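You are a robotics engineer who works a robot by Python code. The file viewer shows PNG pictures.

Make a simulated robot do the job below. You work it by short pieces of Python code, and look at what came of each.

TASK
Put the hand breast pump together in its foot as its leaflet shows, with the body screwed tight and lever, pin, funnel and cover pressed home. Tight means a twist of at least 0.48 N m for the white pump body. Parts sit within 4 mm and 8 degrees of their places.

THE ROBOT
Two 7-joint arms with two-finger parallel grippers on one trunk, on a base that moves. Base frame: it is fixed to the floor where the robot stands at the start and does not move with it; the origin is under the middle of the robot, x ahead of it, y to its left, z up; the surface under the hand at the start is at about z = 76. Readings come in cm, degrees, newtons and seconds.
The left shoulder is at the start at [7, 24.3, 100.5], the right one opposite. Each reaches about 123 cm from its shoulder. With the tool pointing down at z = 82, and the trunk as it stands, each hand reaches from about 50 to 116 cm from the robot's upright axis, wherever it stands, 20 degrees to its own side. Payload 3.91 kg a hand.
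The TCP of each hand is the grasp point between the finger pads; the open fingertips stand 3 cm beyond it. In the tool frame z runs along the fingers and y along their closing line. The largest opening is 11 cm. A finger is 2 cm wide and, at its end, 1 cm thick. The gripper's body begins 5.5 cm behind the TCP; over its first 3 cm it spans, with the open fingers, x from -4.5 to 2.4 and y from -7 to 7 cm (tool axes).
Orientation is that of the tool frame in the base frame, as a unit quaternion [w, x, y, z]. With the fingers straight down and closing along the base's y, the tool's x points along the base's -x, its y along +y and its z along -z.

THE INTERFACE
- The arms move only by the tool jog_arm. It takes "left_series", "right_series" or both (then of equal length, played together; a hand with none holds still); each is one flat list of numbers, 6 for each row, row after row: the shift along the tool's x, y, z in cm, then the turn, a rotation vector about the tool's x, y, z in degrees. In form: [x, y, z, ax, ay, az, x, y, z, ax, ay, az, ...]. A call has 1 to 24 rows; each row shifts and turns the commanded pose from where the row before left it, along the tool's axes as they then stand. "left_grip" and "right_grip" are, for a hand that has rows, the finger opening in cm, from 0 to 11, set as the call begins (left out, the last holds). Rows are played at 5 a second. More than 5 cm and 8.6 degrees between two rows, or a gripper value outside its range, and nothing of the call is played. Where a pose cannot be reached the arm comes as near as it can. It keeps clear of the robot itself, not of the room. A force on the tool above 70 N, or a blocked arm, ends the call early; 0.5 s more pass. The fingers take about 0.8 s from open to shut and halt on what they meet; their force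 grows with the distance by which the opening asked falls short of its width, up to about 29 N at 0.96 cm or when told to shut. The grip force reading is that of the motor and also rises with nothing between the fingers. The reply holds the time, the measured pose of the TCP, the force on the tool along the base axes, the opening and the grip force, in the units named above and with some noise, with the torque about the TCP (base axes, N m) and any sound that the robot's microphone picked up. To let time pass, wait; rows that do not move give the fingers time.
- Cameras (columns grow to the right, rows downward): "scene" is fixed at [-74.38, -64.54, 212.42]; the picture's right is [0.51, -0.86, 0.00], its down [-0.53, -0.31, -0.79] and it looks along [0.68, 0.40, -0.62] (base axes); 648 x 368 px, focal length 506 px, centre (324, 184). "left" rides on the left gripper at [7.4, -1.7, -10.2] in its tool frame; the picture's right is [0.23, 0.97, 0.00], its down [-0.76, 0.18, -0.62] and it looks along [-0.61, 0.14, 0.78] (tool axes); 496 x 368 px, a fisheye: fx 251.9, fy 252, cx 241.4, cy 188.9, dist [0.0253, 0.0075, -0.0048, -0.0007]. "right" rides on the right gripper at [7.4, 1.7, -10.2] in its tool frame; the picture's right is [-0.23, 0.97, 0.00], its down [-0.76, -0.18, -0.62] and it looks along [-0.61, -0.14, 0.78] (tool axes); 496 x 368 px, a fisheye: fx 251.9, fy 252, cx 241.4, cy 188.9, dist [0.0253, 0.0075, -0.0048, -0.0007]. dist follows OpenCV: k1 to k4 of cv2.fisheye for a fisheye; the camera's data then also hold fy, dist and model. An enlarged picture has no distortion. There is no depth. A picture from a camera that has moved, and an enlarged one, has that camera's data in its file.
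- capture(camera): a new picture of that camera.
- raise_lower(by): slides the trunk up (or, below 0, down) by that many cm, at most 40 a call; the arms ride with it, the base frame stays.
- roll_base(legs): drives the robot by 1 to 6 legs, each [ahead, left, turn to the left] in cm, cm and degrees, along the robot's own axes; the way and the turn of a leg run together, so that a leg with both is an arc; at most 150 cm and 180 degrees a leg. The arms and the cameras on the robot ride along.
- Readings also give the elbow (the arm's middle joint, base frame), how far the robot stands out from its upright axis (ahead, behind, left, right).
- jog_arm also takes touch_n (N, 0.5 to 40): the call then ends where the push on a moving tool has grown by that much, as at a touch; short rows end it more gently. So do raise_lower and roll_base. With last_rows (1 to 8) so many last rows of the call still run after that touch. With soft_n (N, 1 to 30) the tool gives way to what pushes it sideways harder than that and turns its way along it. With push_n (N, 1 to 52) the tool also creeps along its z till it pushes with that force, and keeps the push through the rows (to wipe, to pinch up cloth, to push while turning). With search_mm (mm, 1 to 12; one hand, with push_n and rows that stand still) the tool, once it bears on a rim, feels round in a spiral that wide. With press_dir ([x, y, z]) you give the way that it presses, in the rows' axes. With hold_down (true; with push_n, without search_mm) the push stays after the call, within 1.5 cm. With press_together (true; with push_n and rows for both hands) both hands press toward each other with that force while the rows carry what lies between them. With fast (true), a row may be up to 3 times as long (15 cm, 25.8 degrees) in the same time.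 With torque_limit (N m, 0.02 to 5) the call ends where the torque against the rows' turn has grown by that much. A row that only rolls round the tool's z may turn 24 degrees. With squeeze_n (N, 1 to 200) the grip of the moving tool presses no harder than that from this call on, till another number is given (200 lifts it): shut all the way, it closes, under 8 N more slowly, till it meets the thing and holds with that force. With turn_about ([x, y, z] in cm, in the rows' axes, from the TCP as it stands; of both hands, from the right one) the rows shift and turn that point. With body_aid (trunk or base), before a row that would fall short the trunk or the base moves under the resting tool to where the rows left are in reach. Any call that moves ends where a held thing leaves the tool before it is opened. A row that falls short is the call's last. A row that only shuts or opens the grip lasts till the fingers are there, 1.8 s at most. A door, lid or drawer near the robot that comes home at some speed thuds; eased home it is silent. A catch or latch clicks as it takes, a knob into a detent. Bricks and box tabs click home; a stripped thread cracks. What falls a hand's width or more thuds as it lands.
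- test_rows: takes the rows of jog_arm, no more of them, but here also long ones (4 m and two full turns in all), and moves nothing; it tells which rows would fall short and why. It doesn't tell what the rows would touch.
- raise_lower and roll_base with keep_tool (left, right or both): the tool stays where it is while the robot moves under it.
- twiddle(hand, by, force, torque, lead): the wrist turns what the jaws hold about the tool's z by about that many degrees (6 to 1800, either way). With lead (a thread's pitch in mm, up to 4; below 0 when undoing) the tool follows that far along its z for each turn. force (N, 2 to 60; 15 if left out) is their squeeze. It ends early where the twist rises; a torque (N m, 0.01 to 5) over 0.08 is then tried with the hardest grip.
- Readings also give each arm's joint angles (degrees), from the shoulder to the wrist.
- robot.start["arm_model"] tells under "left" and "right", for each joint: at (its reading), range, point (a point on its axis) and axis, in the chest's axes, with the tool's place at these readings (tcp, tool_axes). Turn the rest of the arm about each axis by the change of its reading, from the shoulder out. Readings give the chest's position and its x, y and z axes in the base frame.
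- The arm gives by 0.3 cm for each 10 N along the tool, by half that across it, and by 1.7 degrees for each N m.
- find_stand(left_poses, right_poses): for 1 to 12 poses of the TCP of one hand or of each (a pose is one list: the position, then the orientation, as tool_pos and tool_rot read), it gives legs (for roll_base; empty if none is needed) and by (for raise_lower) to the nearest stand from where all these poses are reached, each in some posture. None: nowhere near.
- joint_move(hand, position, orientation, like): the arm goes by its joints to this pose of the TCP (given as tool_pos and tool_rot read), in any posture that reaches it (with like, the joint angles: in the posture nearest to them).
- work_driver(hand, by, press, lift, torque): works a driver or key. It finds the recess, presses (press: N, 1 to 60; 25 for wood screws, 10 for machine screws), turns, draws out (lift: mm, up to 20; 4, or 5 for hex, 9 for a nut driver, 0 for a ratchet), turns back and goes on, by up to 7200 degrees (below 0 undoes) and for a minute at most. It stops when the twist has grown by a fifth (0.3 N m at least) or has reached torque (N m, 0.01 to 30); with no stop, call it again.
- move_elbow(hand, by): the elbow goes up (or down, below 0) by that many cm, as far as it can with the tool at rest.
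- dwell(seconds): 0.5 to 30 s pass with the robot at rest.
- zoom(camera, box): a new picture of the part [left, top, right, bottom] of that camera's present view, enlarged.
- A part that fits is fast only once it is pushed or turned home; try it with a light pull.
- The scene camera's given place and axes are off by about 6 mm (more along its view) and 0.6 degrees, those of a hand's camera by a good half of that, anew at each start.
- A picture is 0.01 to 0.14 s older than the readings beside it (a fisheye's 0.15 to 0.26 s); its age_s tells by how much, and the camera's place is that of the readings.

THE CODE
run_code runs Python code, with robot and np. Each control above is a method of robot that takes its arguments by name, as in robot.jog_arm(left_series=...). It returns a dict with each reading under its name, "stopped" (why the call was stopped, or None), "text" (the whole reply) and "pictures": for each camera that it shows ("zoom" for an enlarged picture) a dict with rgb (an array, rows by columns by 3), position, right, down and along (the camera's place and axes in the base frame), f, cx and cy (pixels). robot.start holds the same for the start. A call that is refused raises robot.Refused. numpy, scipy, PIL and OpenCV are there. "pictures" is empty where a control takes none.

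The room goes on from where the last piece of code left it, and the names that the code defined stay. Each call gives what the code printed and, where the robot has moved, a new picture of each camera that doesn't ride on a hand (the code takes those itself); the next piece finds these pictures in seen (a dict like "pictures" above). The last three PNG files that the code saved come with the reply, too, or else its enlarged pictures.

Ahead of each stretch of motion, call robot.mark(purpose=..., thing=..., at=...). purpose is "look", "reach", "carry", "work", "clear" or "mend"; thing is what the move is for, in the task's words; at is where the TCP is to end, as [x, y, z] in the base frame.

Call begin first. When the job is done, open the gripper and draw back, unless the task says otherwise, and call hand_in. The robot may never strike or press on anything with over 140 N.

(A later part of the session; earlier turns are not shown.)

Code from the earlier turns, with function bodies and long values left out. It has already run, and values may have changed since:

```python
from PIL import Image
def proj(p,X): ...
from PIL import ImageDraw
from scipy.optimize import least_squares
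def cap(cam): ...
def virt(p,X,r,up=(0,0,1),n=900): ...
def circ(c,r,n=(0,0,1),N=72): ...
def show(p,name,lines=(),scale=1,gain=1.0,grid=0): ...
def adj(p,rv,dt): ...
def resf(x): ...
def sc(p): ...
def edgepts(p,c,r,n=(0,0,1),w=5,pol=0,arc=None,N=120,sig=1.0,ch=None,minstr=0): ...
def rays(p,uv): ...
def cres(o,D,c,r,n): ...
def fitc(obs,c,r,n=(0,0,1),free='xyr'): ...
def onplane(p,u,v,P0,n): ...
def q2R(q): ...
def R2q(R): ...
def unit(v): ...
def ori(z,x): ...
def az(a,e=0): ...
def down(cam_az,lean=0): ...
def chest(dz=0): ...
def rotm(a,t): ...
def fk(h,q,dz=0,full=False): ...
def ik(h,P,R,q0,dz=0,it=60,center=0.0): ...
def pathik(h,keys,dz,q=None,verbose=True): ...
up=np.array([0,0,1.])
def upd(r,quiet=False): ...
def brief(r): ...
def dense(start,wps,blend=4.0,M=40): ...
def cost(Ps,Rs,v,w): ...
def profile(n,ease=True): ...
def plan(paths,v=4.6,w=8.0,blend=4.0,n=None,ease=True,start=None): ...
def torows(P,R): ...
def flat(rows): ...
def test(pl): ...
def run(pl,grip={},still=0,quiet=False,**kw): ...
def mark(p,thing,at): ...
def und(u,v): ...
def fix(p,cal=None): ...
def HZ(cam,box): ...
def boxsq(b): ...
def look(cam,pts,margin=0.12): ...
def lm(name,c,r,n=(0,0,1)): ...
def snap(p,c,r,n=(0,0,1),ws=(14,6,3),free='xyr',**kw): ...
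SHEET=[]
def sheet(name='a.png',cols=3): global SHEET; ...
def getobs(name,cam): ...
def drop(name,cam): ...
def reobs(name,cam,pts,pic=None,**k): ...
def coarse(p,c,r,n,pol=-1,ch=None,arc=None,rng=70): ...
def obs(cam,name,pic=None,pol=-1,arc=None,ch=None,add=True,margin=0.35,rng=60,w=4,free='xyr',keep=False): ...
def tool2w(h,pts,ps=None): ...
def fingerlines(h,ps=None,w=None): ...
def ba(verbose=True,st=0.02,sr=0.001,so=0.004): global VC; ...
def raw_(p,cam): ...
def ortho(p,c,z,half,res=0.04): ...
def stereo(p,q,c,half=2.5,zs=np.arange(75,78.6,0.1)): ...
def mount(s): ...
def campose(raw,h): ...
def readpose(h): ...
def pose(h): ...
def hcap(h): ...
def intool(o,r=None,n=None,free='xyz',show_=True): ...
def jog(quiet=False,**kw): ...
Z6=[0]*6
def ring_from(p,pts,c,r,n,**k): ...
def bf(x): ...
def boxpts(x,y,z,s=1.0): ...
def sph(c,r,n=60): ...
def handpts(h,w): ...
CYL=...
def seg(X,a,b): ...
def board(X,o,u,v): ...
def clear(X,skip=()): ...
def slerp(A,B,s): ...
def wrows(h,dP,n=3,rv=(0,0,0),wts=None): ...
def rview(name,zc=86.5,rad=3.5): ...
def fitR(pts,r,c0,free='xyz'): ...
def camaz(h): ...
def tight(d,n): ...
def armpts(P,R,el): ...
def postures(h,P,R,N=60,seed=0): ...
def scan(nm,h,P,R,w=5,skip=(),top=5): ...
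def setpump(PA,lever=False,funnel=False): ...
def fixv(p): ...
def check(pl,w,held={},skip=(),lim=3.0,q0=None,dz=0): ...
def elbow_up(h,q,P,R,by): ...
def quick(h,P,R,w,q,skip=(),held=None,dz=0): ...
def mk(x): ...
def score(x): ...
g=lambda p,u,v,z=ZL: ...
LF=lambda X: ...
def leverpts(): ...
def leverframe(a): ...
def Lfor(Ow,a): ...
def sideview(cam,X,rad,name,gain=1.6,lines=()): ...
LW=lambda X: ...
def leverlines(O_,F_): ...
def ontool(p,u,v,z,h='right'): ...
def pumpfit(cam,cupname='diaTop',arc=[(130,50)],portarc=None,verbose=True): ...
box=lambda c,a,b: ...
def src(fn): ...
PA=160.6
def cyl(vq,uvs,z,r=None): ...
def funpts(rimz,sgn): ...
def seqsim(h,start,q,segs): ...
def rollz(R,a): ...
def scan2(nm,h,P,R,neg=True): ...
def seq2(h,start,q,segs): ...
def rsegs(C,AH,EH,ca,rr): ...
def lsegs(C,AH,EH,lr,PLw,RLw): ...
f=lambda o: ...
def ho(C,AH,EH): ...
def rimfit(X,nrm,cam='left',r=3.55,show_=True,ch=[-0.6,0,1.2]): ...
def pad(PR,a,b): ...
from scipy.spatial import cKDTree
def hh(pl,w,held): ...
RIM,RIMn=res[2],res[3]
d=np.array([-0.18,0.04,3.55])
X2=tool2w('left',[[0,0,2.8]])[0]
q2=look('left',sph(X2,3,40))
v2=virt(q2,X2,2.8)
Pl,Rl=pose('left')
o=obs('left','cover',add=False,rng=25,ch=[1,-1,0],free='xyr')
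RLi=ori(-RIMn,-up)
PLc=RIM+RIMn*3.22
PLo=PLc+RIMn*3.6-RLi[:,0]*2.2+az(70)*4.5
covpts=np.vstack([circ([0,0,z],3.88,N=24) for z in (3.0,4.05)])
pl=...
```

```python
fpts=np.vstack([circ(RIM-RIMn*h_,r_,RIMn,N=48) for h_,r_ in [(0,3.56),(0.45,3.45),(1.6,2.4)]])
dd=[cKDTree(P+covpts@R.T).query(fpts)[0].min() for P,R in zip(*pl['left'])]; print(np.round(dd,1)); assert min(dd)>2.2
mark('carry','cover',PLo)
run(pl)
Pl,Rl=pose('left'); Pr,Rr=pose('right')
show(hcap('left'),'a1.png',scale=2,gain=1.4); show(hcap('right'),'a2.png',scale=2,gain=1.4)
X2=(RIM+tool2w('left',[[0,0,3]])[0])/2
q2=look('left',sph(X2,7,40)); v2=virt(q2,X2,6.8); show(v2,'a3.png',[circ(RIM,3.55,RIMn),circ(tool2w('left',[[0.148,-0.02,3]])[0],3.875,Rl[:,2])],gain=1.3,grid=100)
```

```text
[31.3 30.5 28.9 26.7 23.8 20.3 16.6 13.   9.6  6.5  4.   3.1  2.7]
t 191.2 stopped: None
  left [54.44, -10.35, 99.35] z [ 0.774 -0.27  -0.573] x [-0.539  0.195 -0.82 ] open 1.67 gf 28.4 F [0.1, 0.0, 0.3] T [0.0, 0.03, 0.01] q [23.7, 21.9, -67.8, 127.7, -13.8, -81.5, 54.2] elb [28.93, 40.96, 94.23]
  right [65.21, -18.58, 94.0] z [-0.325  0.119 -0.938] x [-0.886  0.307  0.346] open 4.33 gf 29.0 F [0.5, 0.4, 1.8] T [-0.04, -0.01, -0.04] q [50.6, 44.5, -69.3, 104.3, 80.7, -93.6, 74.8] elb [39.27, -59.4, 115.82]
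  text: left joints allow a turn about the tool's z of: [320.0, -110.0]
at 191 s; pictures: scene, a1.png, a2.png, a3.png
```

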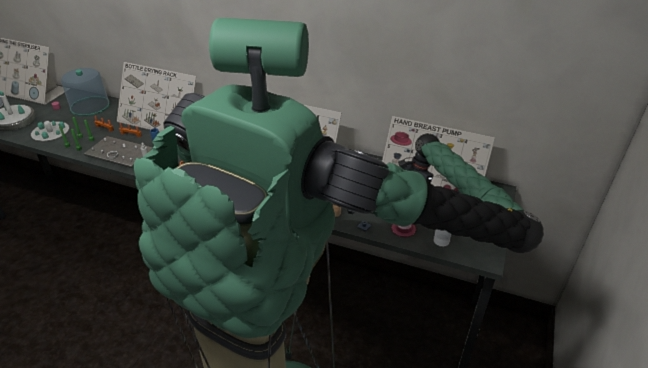

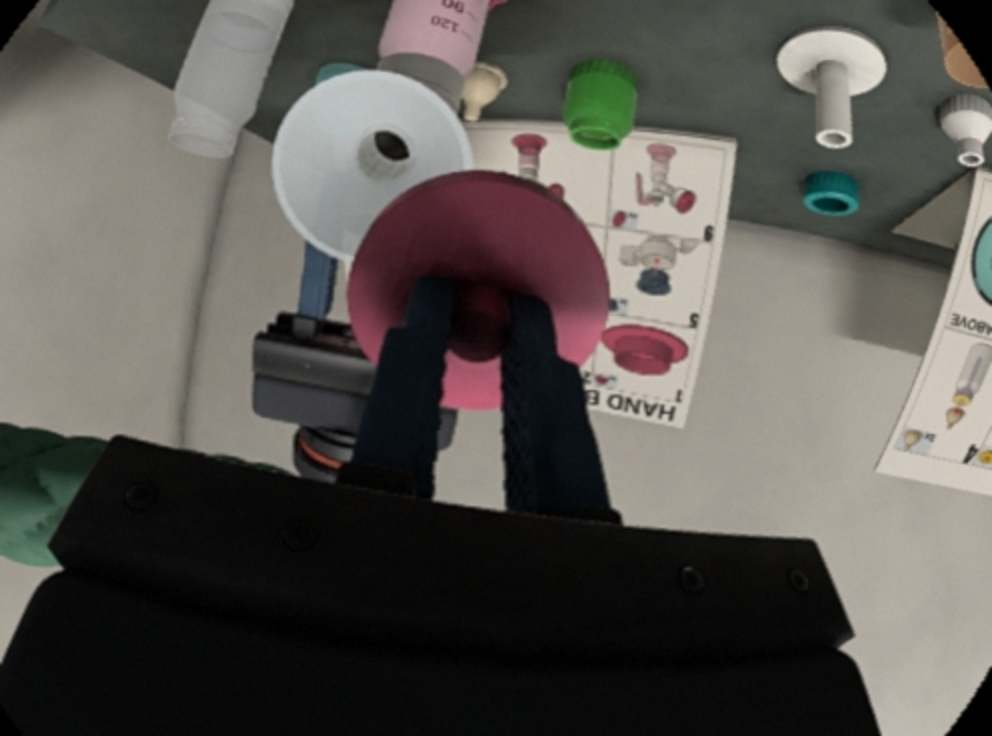

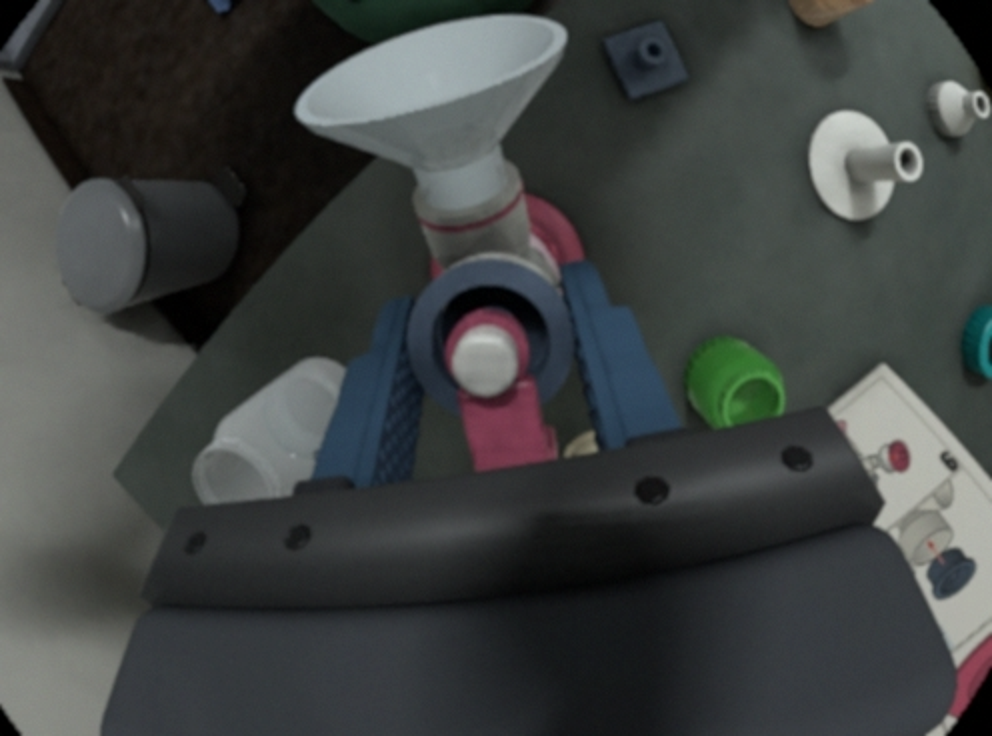

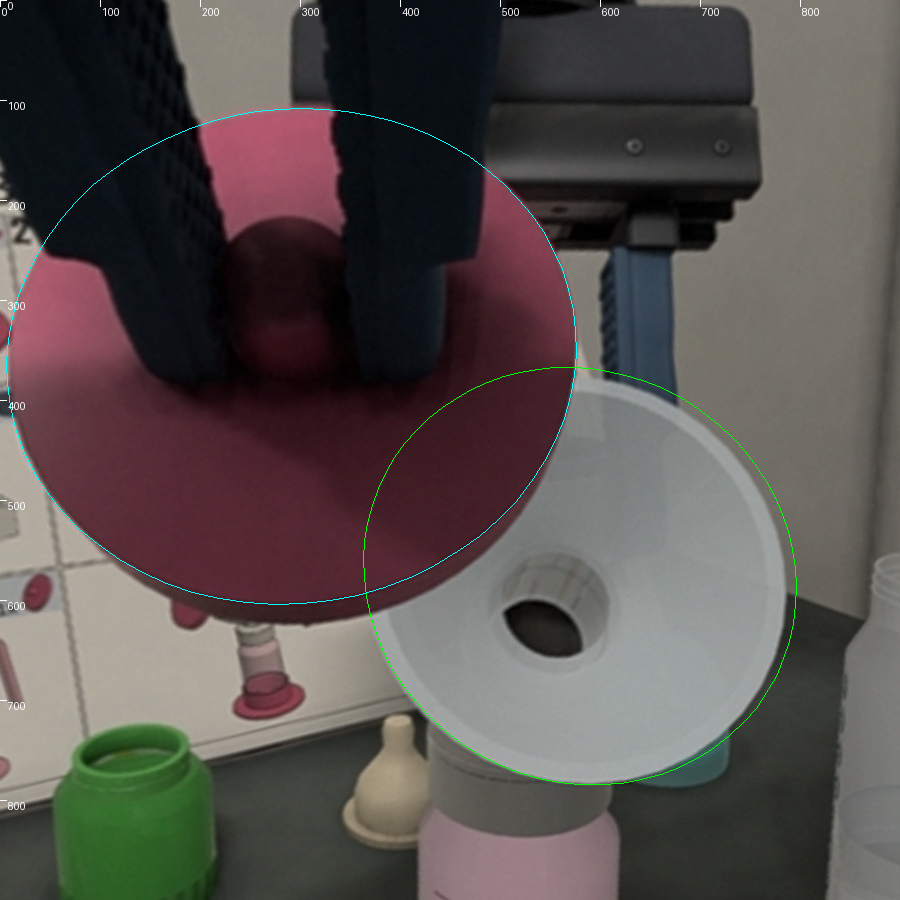

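```python
lm('frim',RIM,3.55,RIMn); o=obs('left','frim',add=False,rng=30,free='xyz',ch=[-0.6,0,1.2]); rl=intool(o,r=3.55,n=RIMn,free='xyz'); intool(o,r=3.55,free='xyzn')
o2=obs('right','frim',add=False,rng=30,free='xyz',ch=[-0.3,0,1.2]); rr_=intool(o2,r=3.55,n=RIMn,free='xyz'); intool(o2,r=3.55,free='xyzn')
sheet('a1.png')
```

```text
frim         l c [ 57.589 -16.062  93.314] r 3.550 e 0.0035 n 87 d [ 0.396 -0.098 -0.192]
frim in tool [ 2.198 -4.339  7.207] n [ 0.    -0.002 -1.   ] r 3.550 e 0.0031 | world [ 57.586 -16.06   93.316] [-0.774  0.269  0.573]
frim in tool [ 2.197 -4.34   7.217] n [ 0.001  0.001 -1.   ] r 3.550 e 0.0027 | world [ 57.594 -16.063  93.312] [-0.774  0.272  0.572]
frim         r c [ 57.642 -15.911  93.139] r 3.550 e 0.0105 n 73 d [ 0.448  0.052 -0.367]
frim in tool [ 7.531 -0.057  3.637] n [ 0.967  0.    -0.256] r 3.550 e 0.0092 | world [ 57.631 -15.902  93.109] [-0.774  0.269  0.573]
frim in tool [ 7.536 -0.04   3.487] n [ 0.968 -0.002 -0.249] r 3.550 e 0.0014 | world [ 57.681 -15.903  93.252] [-0.778  0.268  0.567]
at 191 s; pictures: a1.png
```

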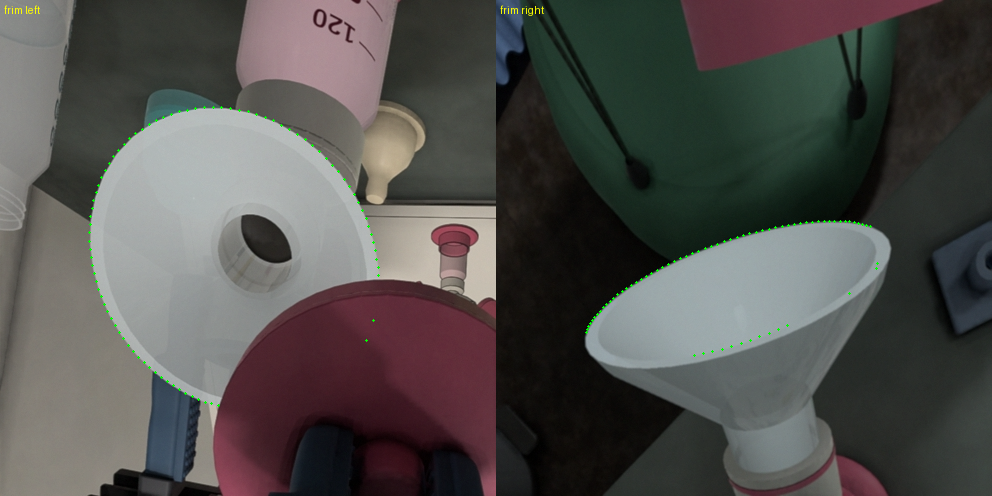

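```python
RIM=rl[2]; RIMn=unit([-0.774,0.271,0.572])
d=np.array([2.06,-4.32,2.6]); mark('carry','cover',Pl+Rl@d)
wl=np.array([0.25,0.35,0.27,0.13,0]); wz=np.array([0.1,0.22,0.28,0.25,0.15])
jog(left_series=[[d[0]*a,d[1]*a,d[2]*b,0,0,0] for a,b in zip(wl,wz)])
Pl,Rl=pose('left'); Pr,Rr=pose('right')
CC=tool2w('left',[[0.14,-0.02,3.98],[0.148,-0.02,3.0]]); print('skirt centre - rim, in left tool',Rl.T@(CC[0]-RIM))
X2=RIM+RIMn*0.3
q2=look('right',sph(X2,4.6,40)); v2=virt(q2,X2,4.5,up=az(PA)); show(v2,'a1.png',[circ(RIM,3.55,RIMn),circ(CC[0],3.875,Rl[:,2]),circ(CC[1],3.875,Rl[:,2])],gain=1.6,grid=100)
show(v2,'a2.png',gain=1.6,grid=100)
q3=look('left',sph(X2,5.5,40)); v3=virt(q3,X2,5.5); show(v3,'a3.png',[circ(RIM,3.55,RIMn),circ(CC[0],3.875,Rl[:,2])],gain=1.4,grid=100)
```

```text
t 192.5 stopped: None
  left [53.86, -14.84, 96.26] z [ 0.776 -0.273 -0.568] x [-0.536  0.189 -0.823] open 1.67 gf 28.5 F [0.3, 0.5, -0.1] T [0.01, -0.02, 0.02] q [23.0, 17.9, -70.6, 122.5, -17.6, -80.0, 56.2] elb [28.75, 37.52, 92.56]
  right [65.24, -18.59, 93.99] z [-0.328  0.118 -0.937] x [-0.885  0.31   0.348] open 4.33 gf 29.7 F [0.0, 0.0, 1.6] T [0.01, 0.0, 0.04] q [50.6, 44.4, -69.3, 104.3, 80.8, -93.6, 74.8] elb [39.78, -59.37, 115.61]
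  text: left joints allow a turn about the tool's z of: [320.0, -110.0]
skirt centre - rim, in left tool [-0.083 -0.025 -0.89 ]
at 193 s; pictures: scene, a1.png, a2.png, a3.png
```

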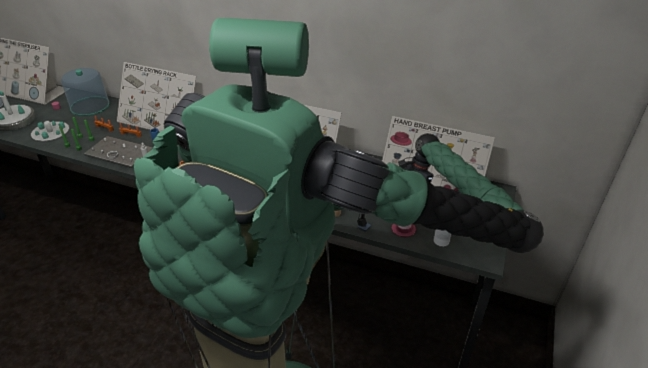

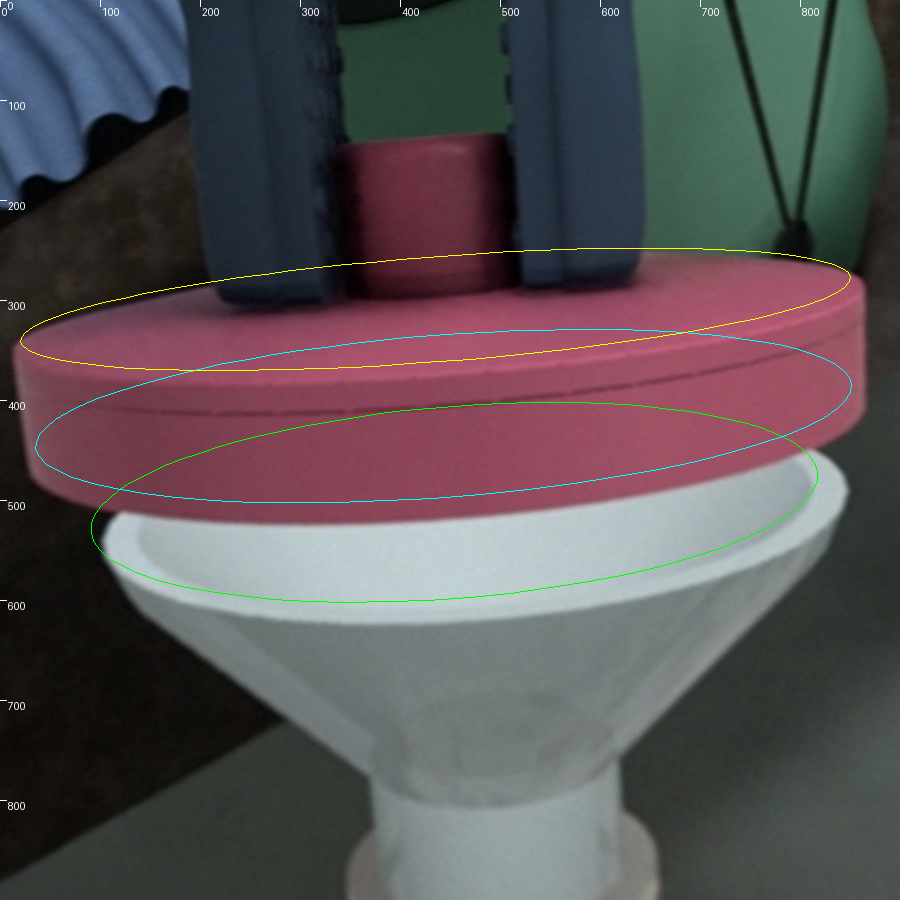

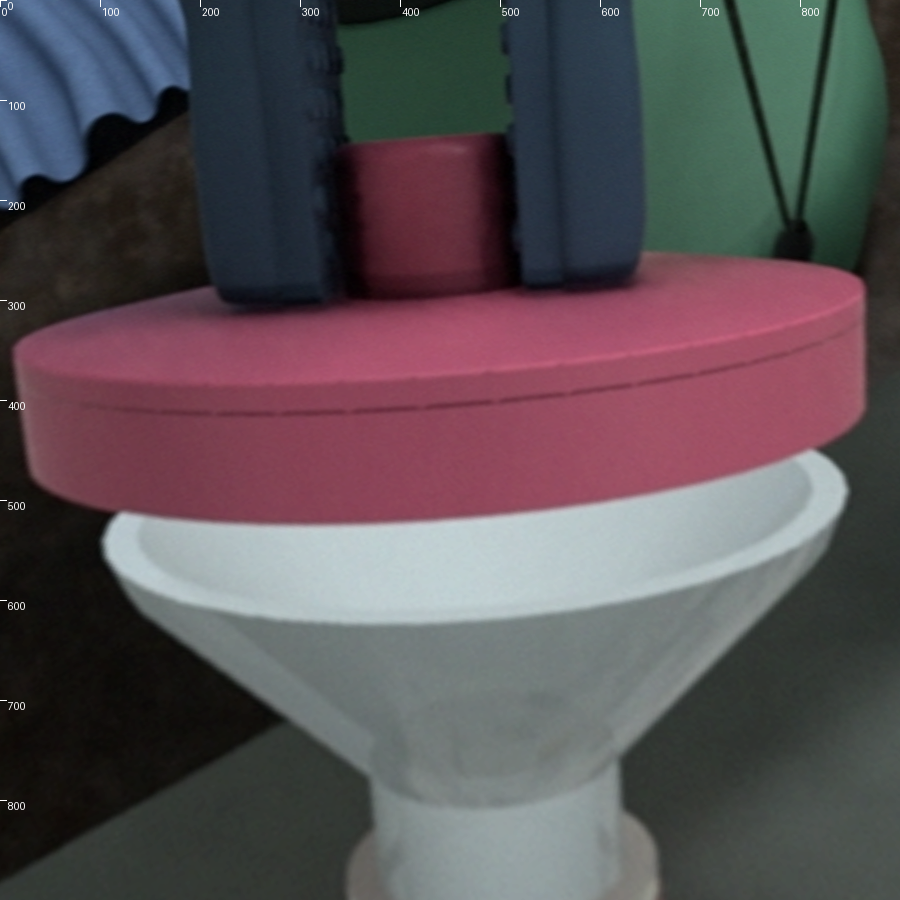

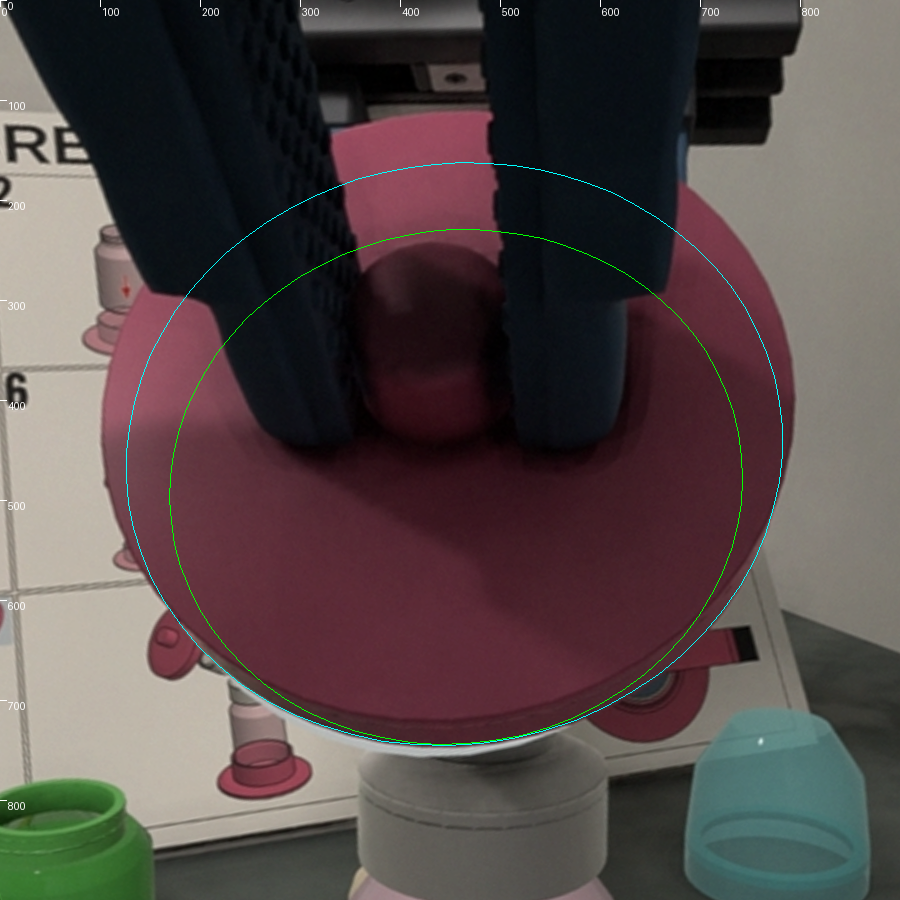

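```python
from scipy.ndimage import map_coordinates, gaussian_filter
def refine(p,c,r,n,w=8,ch=(1,1,1),pol=0,sel=None,N=120,thr=1.5):
    I=gaussian_filter(p['rgb'].astype(float)@np.array(ch,float),1.2)
    X=circ(c,r,n,N)[:-1]; uv=proj(p,X); uv2=proj(p,c+(X-c)*1.01); t=np.roll(uv,-1,0)-np.roll(uv,1,0); nn=np.c_[t[:,1],-t[:,0]]; nn/=np.linalg.norm(nn,axis=1)[:,None]
    nn*=np.sign(((uv2-uv)*nn).sum(1))[:,None]; out=[]
    for a,b in zip(uv,nn):
        if sel and not sel(*a): continue
        s=np.arange(-w,w+0.01,0.25); v=map_coordinates(I,[a[1]+s*b[1],a[0]+s*b[0]],order=1); g=np.gradient(v,0.25); g=np.abs(g) if pol==0 else g*pol
        k=g.argmax()
        if g[k]>thr and 0<k<len(s)-1: out.append(a+s[k]*b)
    return np.array(out)
nz=-Rl[:,2]
c1,_,_,e=fitc([(v2,np.array([(102,543),(849,490),(380,625),(600,606),(200,606),(780,553),(125,512),(818,452)]))],RIM,3.55,RIMn,free='xyz'); print('rim man',c1,e)
uvr=refine(v2,c1,3.55,RIMn,w=5,pol=-1,sel=lambda u,v: v>520-(u-120)*0.097)
c1,_,n1,e=fitc([(v2,uvr)],c1,3.55,RIMn,free='xyzn'); print('rim',c1,n1,e,len(uvr))
c1f,_,_,e=fitc([(v2,uvr)],c1,3.55,RIMn,free='xyz'); print('rim n fixed',c1f,e)
c2,_,_,e=fitc([(v2,np.array([(13,355),(866,290),(300,386),(100,308),(750,259),(600,359),(60,321),(830,270)]))],CC[1],3.875,nz,free='xyz'); print('cov man',c2,e)
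uvc=refine(v2,c2,3.875,nz,w=5,ch=(1,-1,0),pol=-1,sel=lambda u,v:(u<200 or u>660) and v<358-(u-13)*0.076,thr=0.8)
uvc2=refine(v2,c2,3.875,nz,w=5,ch=(1,0,0),pol=-1,sel=lambda u,v:(u>100 and u<800) and v>358-(u-13)*0.076,thr=0.5)
uvc=np.vstack([uvc,uvc2])
c2,_,n2,e=fitc([(v2,uvc)],c2,3.875,nz,free='xyzn'); print('cover top',c2,n2,e,len(uvc))
c2f,_,_,e=fitc([(v2,uvc)],c2,3.875,nz,free='xyz'); print('cover n fixed',c2f,e)
print('rim - covertop in left tool',Rl.T@(c1-c2),Rl.T@(c1f-c2f))
im=Image.fromarray(np.clip(v2['rgb']*1.6,0,255).astype(np.uint8)); dr=ImageDraw.Draw(im)
for u,v in np.vstack([uvr,uvc]): dr.ellipse([u-1.5,v-1.5,u+1.5,v+1.5],fill='lime')
im.save('a1.png')
# left view: visible rim arc
uvl=refine(v3,RIM+Rl[:,0]*0.13,3.55,RIMn,w=10,ch=(-0.3,0,1.2),pol=-1,sel=lambda u,v: v>690 and u<520 and u>240,N=240)
for zz in (4.6,4.75,4.9):
    f_=lambda y: cres(np.array(v3['position']),rays(v3,uvl),Pl+Rl@np.array([y[0],y[1],zz]),3.55,RIMn)
    s=least_squares(f_,[0.2,0],loss='soft_l1',f_scale=0.015); print('left view rim in tool',s.x,zz,np.median(np.abs(s.fun)),len(uvl))
```

```text
rim man [ 57.886 -15.918  93.554] 0.008225061768812644
rim [ 57.863 -15.925  93.539] [-0.772  0.269  0.575] 0.0026431237409668207 62
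rim n fixed [ 57.872 -15.929  93.542] 0.0028891649520000934
cov man [ 56.415 -15.601  94.707] 0.01284216197440086
cover top [ 56.404 -15.596  94.705] [-0.775  0.275  0.569] 0.004536611749289416 74
cover n fixed [ 56.412 -15.597  94.716] 0.0038547525409431704
rim - covertop in left tool [0.116 0.176 1.885] [0.121 0.175 1.891]
left view rim in tool [0.426 0.12 ] 4.6 0.004256496151702852 34
left view rim in tool [0.39  0.144] 4.75 0.0036399997333807716 34
left view rim in tool [0.354 0.167] 4.9 0.004025053561561864 34
at 193 s; pictures: a1.png
```

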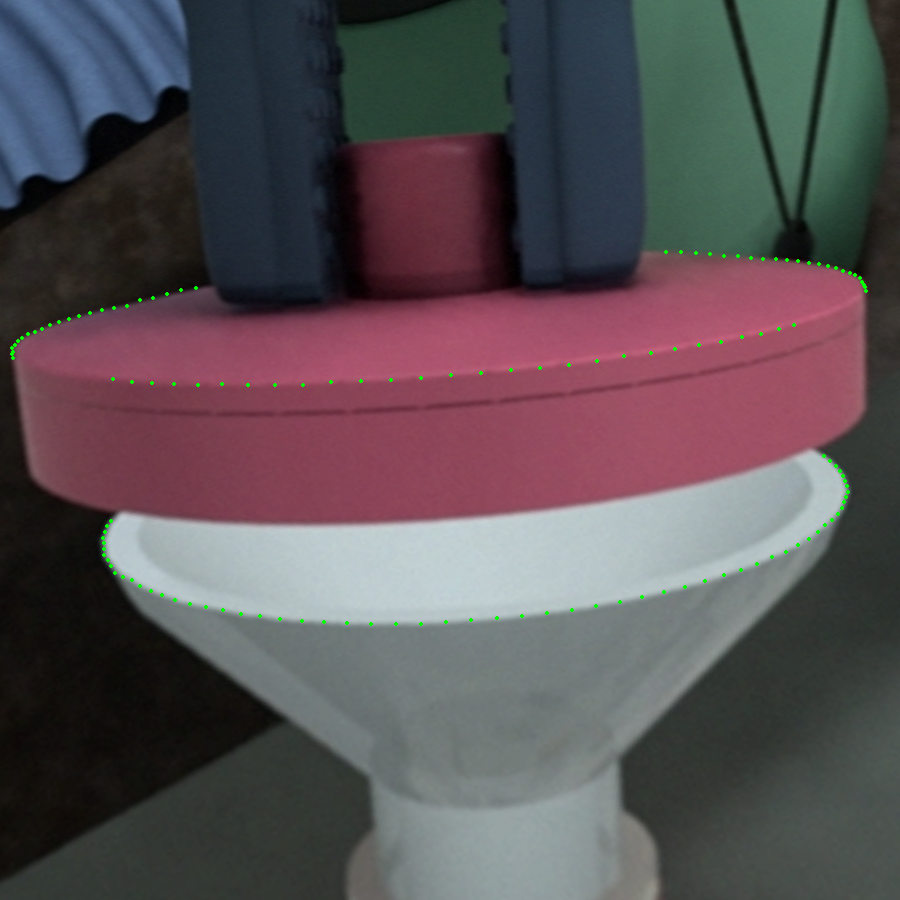

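```python
mark('carry','cover',Pl+Rl@[0.18,0.18,0.62])
jog(left_series=[[0.12,0.12,0.3,0,0,0],[0.06,0.06,0.32,0,0,0]],touch_n=3)
def covrim(c1,c2):
    global Pl,Rl,Pr,Rr
    Pl,Rl=pose('left'); Pr,Rr=pose('right'); nz=-Rl[:,2]
    q2=look('right',sph(X2,4.6,40)); v=virt(q2,X2,4.5,up=az(PA))
    a=proj(v,c1)[0]; b=proj(v,c2)[0]
    for w in (22,6):
        uvc=np.vstack([refine(v,c2,3.875,nz,w=w,ch=(1,-1,0),pol=-1,sel=lambda u,vv:abs(u-b[0])>250 and vv<b[1]+5-(u-b[0])*0.076,thr=0.8),
                       refine(v,c2,3.875,nz,w=min(w,12),ch=(1,0,0),pol=-1,sel=lambda u,vv:abs(u-b[0])<350 and vv>b[1]+5-(u-b[0])*0.076,thr=0.5)])
        c2,_,_,e2=fitc([(v,uvc)],c2,3.875,nz,free='xyz')
        uvr=refine(v,c1,3.55,RIMn,w=min(w,12),pol=-1,sel=lambda u,vv: vv>a[1]+12-(u-a[0])*0.075)
        c1,_,_,e1=fitc([(v,uvr)],c1,3.55,RIMn,free='xyz')
    print('rim - covertop in left tool',Rl.T@(c1-c2),e1,e2)
    im=Image.fromarray(np.clip(v['rgb']*1.6,0,255).astype(np.uint8)); dr=ImageDraw.Draw(im)
    for u,vv in np.vstack([uvr,uvc]): dr.ellipse([u-1.5,vv-1.5,u+1.5,vv+1.5],fill='lime')
    im.save('a1.png'); return c1,c2
c1,c2=covrim(c1f,c2f+Rl@[0.18,0.18,0.62])
q3=look('left',sph(X2,5.5,40)); v3=virt(q3,X2,5.5); show(v3,'a3.png',gain=1.4,grid=100)
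```

```text
t 193.4 stopped: None
  left [54.35, -14.9, 95.65] z [ 0.776 -0.273 -0.568] x [-0.536  0.189 -0.823] open 1.67 gf 28.5 F [0.3, 0.4, -0.4] T [0.01, -0.01, 0.02] q [22.9, 18.0, -70.4, 121.7, -17.6, -79.1, 56.3] elb [28.32, 37.46, 92.8]
  right [65.22, -18.59, 94.0] z [-0.323  0.117 -0.939] x [-0.886  0.311  0.344] open 4.33 gf 29.0 F [0.0, 0.2, 2.6] T [0.03, -0.03, -0.01] q [50.6, 44.4, -69.3, 104.3, 80.7, -93.6, 74.8] elb [39.4, -59.85, 115.4]
  text: left joints allow a turn about the tool's z of: [320.0, -110.0]
Traceback (most recent call last):
  File "code149", line 14, in covrim
    c1,_,_,e1=fitc([(v,uvr)],c1,3.55,RIMn,free='xyz')
              ~~~~^^^^^^^^^^^^^^^^^^^^^^^^^^^^^^^^^^^
  File "code10", line 37, in fitc
    s=least_squares(f,x0[idx],loss='soft_l1',f_scale=0.015)
  File "code10", line 36, in <lambda>
    f=lambda y: np.concatenate([cres(o,D,*un(y)) for o,D in data])
                                ~~~~^^^^^^^^^^^^
  File "code10", line 26, in cres
    t=((c-o)@n)/(D@n); P=o+D*t[:,None]; e=P-c; L=np.linalg.norm(e,axis=1)
                 ~^~
ValueError: matmul: Input operand 1 has a mismatch in its core dimension 0, with gufunc signature (n?,k),(k,m?)->(n?,m?) (size 3 is different from 0)
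at 193 s; pictures: scene, 653_zoom.png
```

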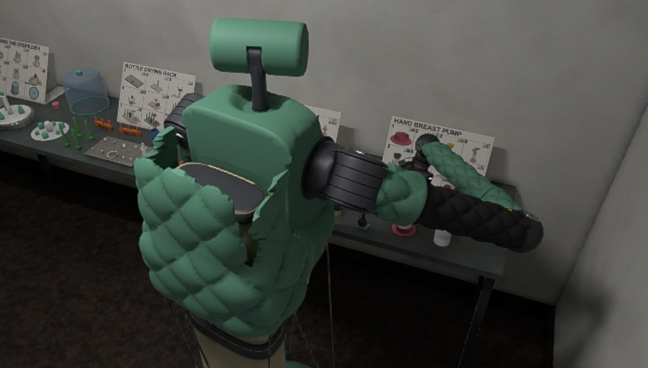

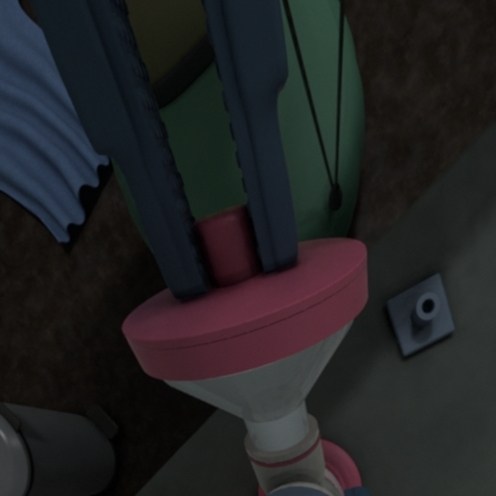

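```python
Mv=lambda v: np.array([v['right'],v['down'],v['along']]).T
Pr0,Rr0=campose(q2['raw'],'right') if 'raw' in q2 else q2['hand']
rimR=Rr0.T@(c1f-Pr0); rimnR=Rr0.T@RIMn; print('rim in right tool',rimR)
def covrel(c2):
    global Pl,Rl,Pr,Rr
    Pl,Rl=pose('left'); Pr,Rr=pose('right'); nz=-Rl[:,2]
    q=look('right',sph(X2,4.6,40)); v=virt(q,X2,4.7,up=az(PA)); Pq,Rq=campose(q['raw'],'right'); c1=Pq+Rq@rimR
    for w in (22,6):
        b=proj(v,c2)[0]
        uvc=np.vstack([refine(v,c2,3.875,nz,w=w,ch=(1,-1,0),pol=-1,sel=lambda u,vv:abs(u-b[0])>250 and vv<b[1]+5-(u-b[0])*0.076,thr=0.8),
                       refine(v,c2,3.875,nz,w=min(w,12),ch=(1,0,0),pol=-1,sel=lambda u,vv:abs(u-b[0])<350 and vv>b[1]+5-(u-b[0])*0.076,thr=0.4).reshape(-1,2)])
        c2,_,_,e2=fitc([(v,uvc)],c2,3.875,nz,free='xyz')
    _,_,nn,_=fitc([(v,uvc)],c2,3.875,nz,free='xyzn')
    print('rim - covertop in left tool',Rl.T@(c1-c2),'e',e2,'tilt deg',np.degrees(np.arccos(min(1,nn@(Rq@rimnR)))))
    im=Image.fromarray(np.clip(v['rgb']*1.6,0,255).astype(np.uint8)); dr=ImageDraw.Draw(im)
    for u,vv in uvc: dr.ellipse([u-1.5,vv-1.5,u+1.5,vv+1.5],fill='lime')
    dr.line([tuple(x) for x in proj(v,circ(c1,3.55,Rq@rimnR))],fill='cyan'); dr.line([tuple(x) for x in proj(v,circ(c1-(Rq@rimnR)*2.85,1.3,Rq@rimnR))],fill='cyan')
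    im.save('a1.png'); return c2
c2=covrel(c2f+Rl@[0.18,0.18,0.62])
q3=look('left',sph(X2,5.5,40)); v3=virt(q3,X2,5.5); show(v3,'a3.png',gain=1.4,grid=100)
```

```text
rim in right tool [7.483 0.005 3.178]
rim - covertop in left tool [-0.191 -0.001  1.071] e 0.0050877744347482155 tilt deg 0.3322877142574368
at 193 s; pictures: a1.png, a3.png
```

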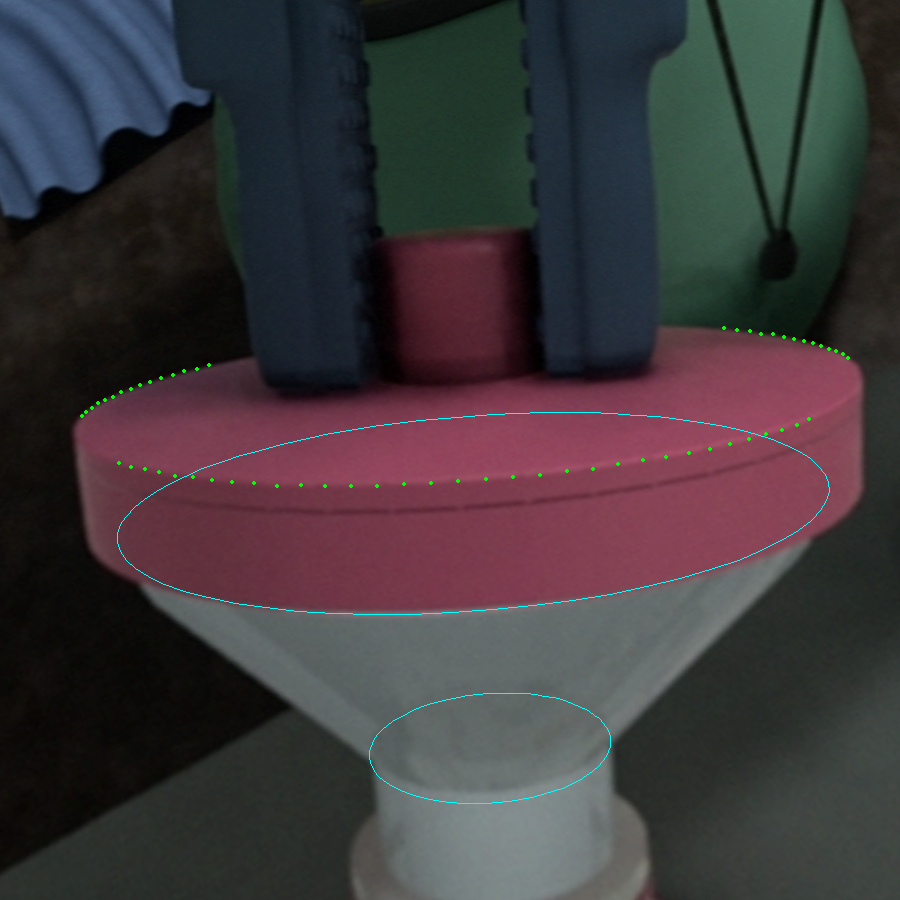

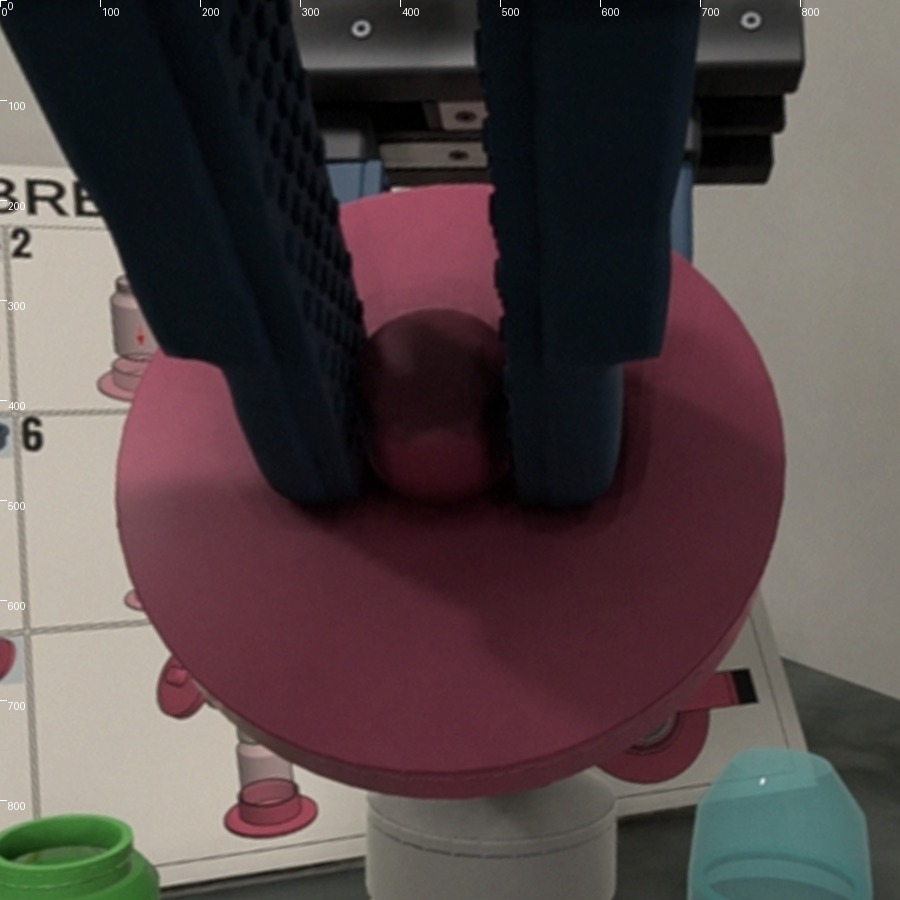

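```python
def covfit(q,c2,nz,rad=4.9):
    v=virt(q,X2,rad,up=az(PA))
    for w in (10,4):
        b=proj(v,c2)[0]
        uvc=np.vstack([refine(v,c2,3.875,nz,w=w,ch=(1,-1,0),pol=-1,N=360,sel=lambda u,vv:abs(u-b[0])>240 and vv<b[1]+2-(u-b[0])*0.06,thr=0.8),
                       refine(v,c2,3.875,nz,w=w,ch=(1,0,0),pol=-1,sel=lambda u,vv:abs(u-b[0])<340 and vv>b[1]+5-(u-b[0])*0.076,thr=0.4).reshape(-1,2)])
        c2,_,n2,e2=fitc([(v,uvc)],c2,3.875,nz,free='xyz')
    Pq,Rq=campose(q['raw'],'right'); return Rl.T@(Pq+Rq@rimR-c2),e2,len(uvc)
print('before',covfit(q2,c2f,-Rl[:,2]))
for k in range(2):
    qn=look('right',sph(X2,4.0,40)); print('now',covfit(qn,c2,-Rl[:,2]))
```

```text
before (array([0.06 , 0.179, 1.886]), np.float64(0.00520453975244784), 117)
now (array([-0.205,  0.001,  1.065]), np.float64(0.005480860408089249), 114)
now (array([-0.195,  0.008,  1.066]), np.float64(0.006142933372164691), 114)
at 193 s; pictures: 657_zoom.png, 658_zoom.png
```

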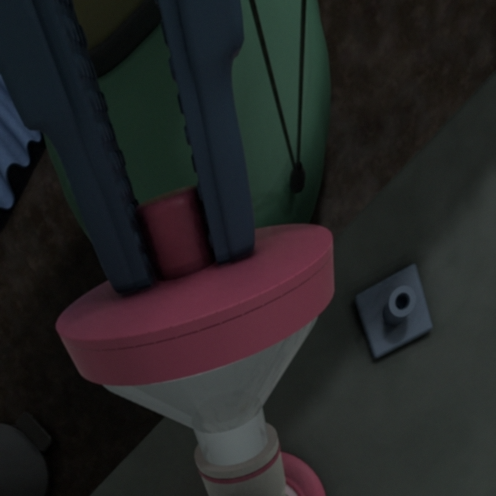

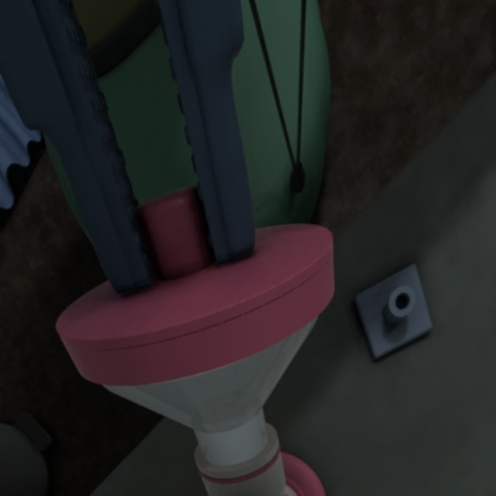

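```python
mark('work','cover',Pl+Rl@[-0.07,0,0.85])
r=jog(left_series=[[-0.07,0,0.04,0,0,0]]+[[0,0,0.14,0,0,0]]*4,touch_n=3)
c2=covrel(c2+Rl@[-0.07,0,0.45])
```

```text
t 194.9 stopped: None
  left [54.91, -14.85, 95.51] z [ 0.776 -0.274 -0.568] x [-0.536  0.188 -0.823] open 1.67 gf 28.5 F [-0.6, -0.1, -0.5] T [-0.01, 0.07, -0.04] q [23.1, 17.8, -70.2, 121.0, -17.4, -78.5, 56.3] elb [29.04, 37.46, 92.81]
  right [65.23, -18.59, 94.0] z [-0.323  0.117 -0.939] x [-0.886  0.311  0.344] open 4.33 gf 28.7 F [0.0, -0.2, 3.1] T [0.0, -0.02, -0.04] q [50.6, 44.4, -69.3, 104.3, 80.7, -93.6, 74.8] elb [39.4, -59.85, 115.4]
  text: left joints allow a turn about the tool's z of: [320.0, -110.0]
rim - covertop in left tool [-0.139 -0.04   0.455] e 0.006300439092387631 tilt deg 0.3221027172207155
at 195 s; pictures: scene, a1.png
```

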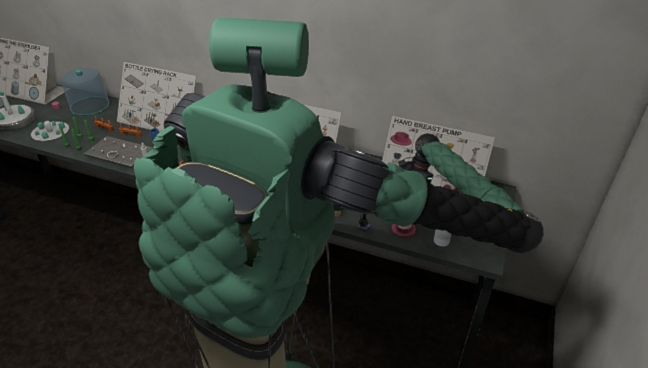

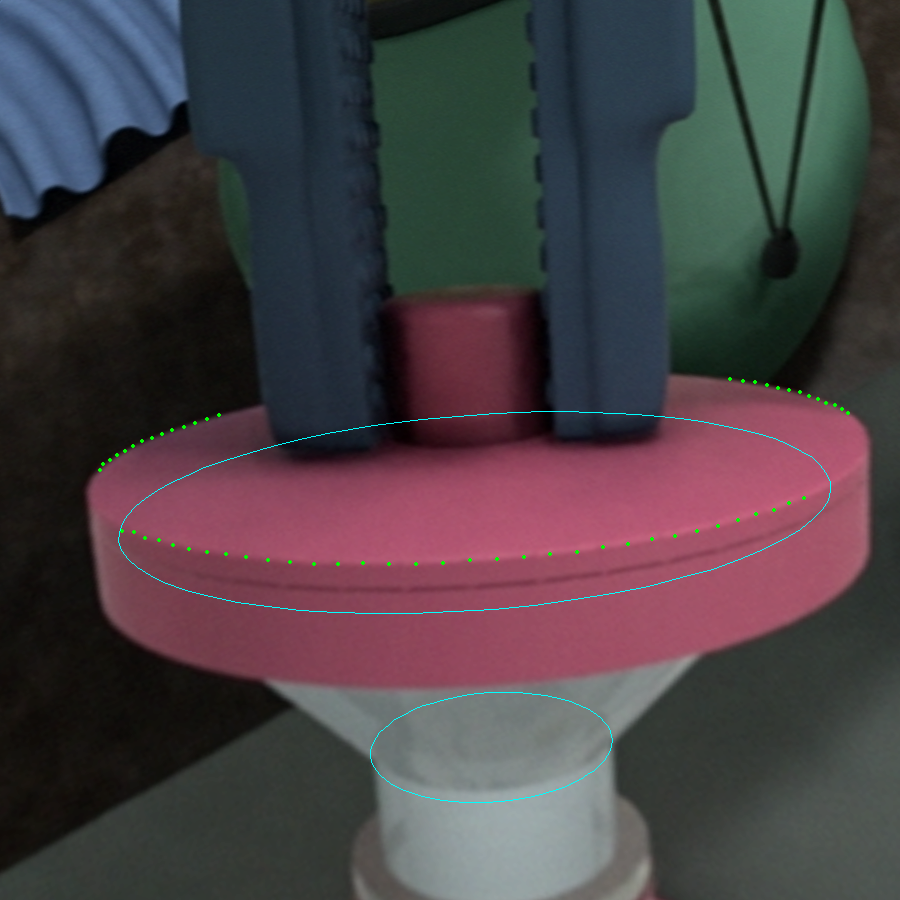

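```python
mark('work','cover',Pl+Rl@[0,0,0.3])
r=jog(left_series=[[0,0,0.13,0,0,0]]*10,touch_n=12)
c2=covrel(c2+Rl@[0,0,0.25])
```

```text
t 196.8 stopped: stopped in row 7 (left hand): the force on the tool changed by as much as was asked; the commanded pose now lies on the row's line, as far along as the tool got
  left [55.05, -14.94, 95.35] z [ 0.775 -0.273 -0.57 ] x [-0.538  0.189 -0.822] open 1.67 gf 28.4 F [1.5, -1.8, 2.5] T [0.01, 0.08, -0.03] q [23.1, 17.6, -69.9, 120.6, -17.1, -78.3, 56.1] elb [28.52, 37.42, 92.85]
  right [65.37, -18.63, 94.08] z [-0.324  0.115 -0.939] x [-0.886  0.312  0.344] open 4.33 gf 28.9 F [-1.1, 1.0, 2.6] T [-0.08, -0.05, -0.08] q [50.6, 44.3, -69.3, 104.1, 80.7, -93.7, 74.8] elb [39.56, -59.71, 115.56]
  text: left joints allow a turn about the tool's z of: [320.0, -110.0] | heard: snap | stopped in row 7 (left hand): the force on the tool changed by as much as was asked; the commanded pose now lies on the row's line, as far along as the tool got
rim - covertop in left tool [-0.047  0.001  0.257] e 0.007213392656175566 tilt deg 0.32292817680444597
at 197 s; pictures: scene, a1.png
```

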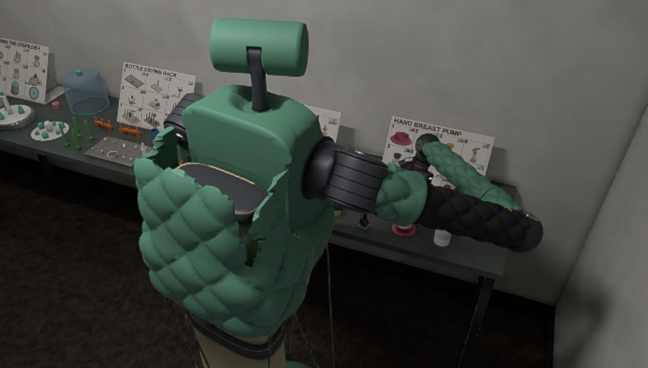

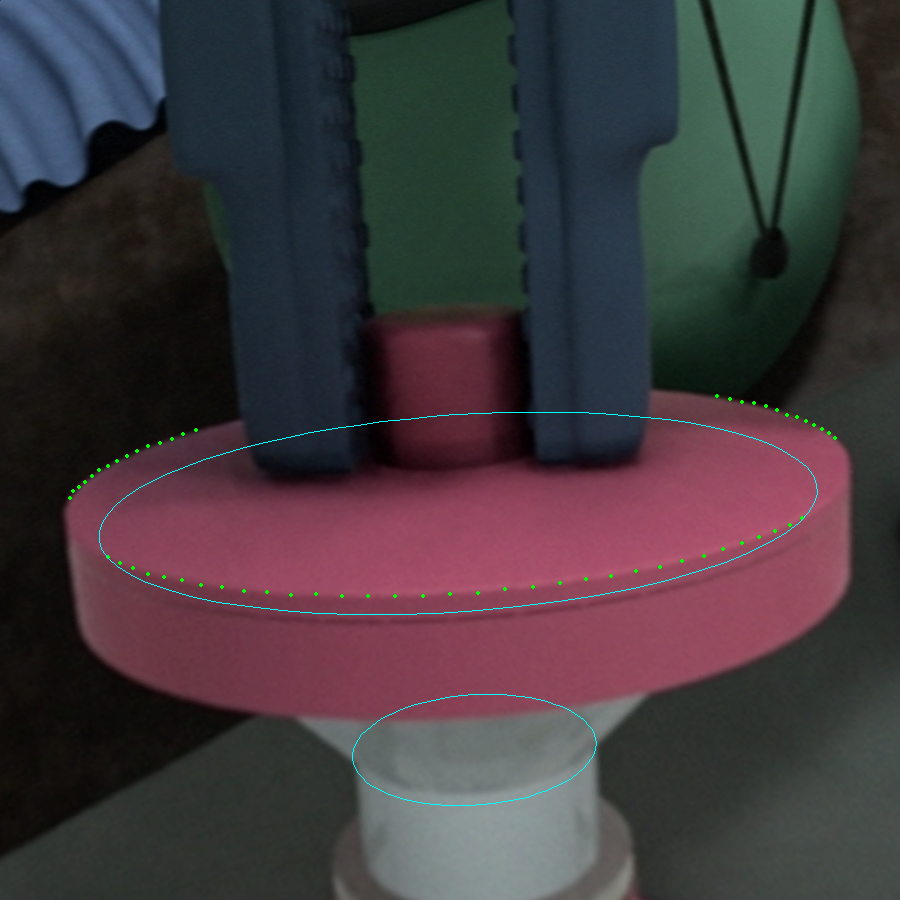

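```python
Pl,Rl=pose('left')
Rv=ori(az(292,-38),-up); Pv=np.array([55.0,4.0,99.0])
pl=plan({'left':[(Pl-Rl[:,2]*5.0,Rl,1.8),(Pv,Rv)]},v=3.6)
Q=check(pl,{'left':4.5},lim=3.0); r=test(pl); assert 'every row is in reach' in r['text']
mark('clear','cover',Pv)
jog(left_series=[Z6],left_grip=4.5,quiet=True)
run(pl)
show(hcap('left'),'a1.png',scale=2,gain=1.4)
sideview('left',np.array([63.5,-18,87.5]),12.5,'a2.png',gain=1.4)
show(hcap('right'),'a3.png',scale=2,gain=1.4)
```

```text
left end q [ 46.  53. -81. 130.  44. -35.  13.] elbow [ 34.  65. 116.] min elbow z 92 worst err 0.00 margin(joint,row) (12, 4, 5)
   ('left', 'finger', 'fun') (-1.1, 0)
   hand-hand min 6.6 at row 0 of 9
rows 9 test: every row is in reach
t 200.4 stopped: None
  left [54.92, 4.14, 99.04] z [ 0.298 -0.73  -0.616] x [-0.23   0.571 -0.788] open 4.44 gf 0.1 F [-0.4, 0.4, -0.1] T [-0.01, 0.0, 0.01] q [46.8, 53.3, -81.0, 129.7, 42.6, -34.6, 13.7] elb [33.49, 65.31, 117.1]
  right [65.51, -18.55, 94.14] z [-0.324  0.113 -0.939] x [-0.886  0.312  0.343] open 4.33 gf 28.8 F [-0.1, -1.2, 1.4] T [-0.11, -0.02, 0.01] q [50.6, 44.5, -69.3, 104.4, 80.7, -93.7, 74.8] elb [39.32, -60.03, 115.64]
  text: left joints allow a turn about the tool's z of: [280.0, -220.0]
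at 200 s; pictures: scene, a1.png, a2.png, a3.png
```

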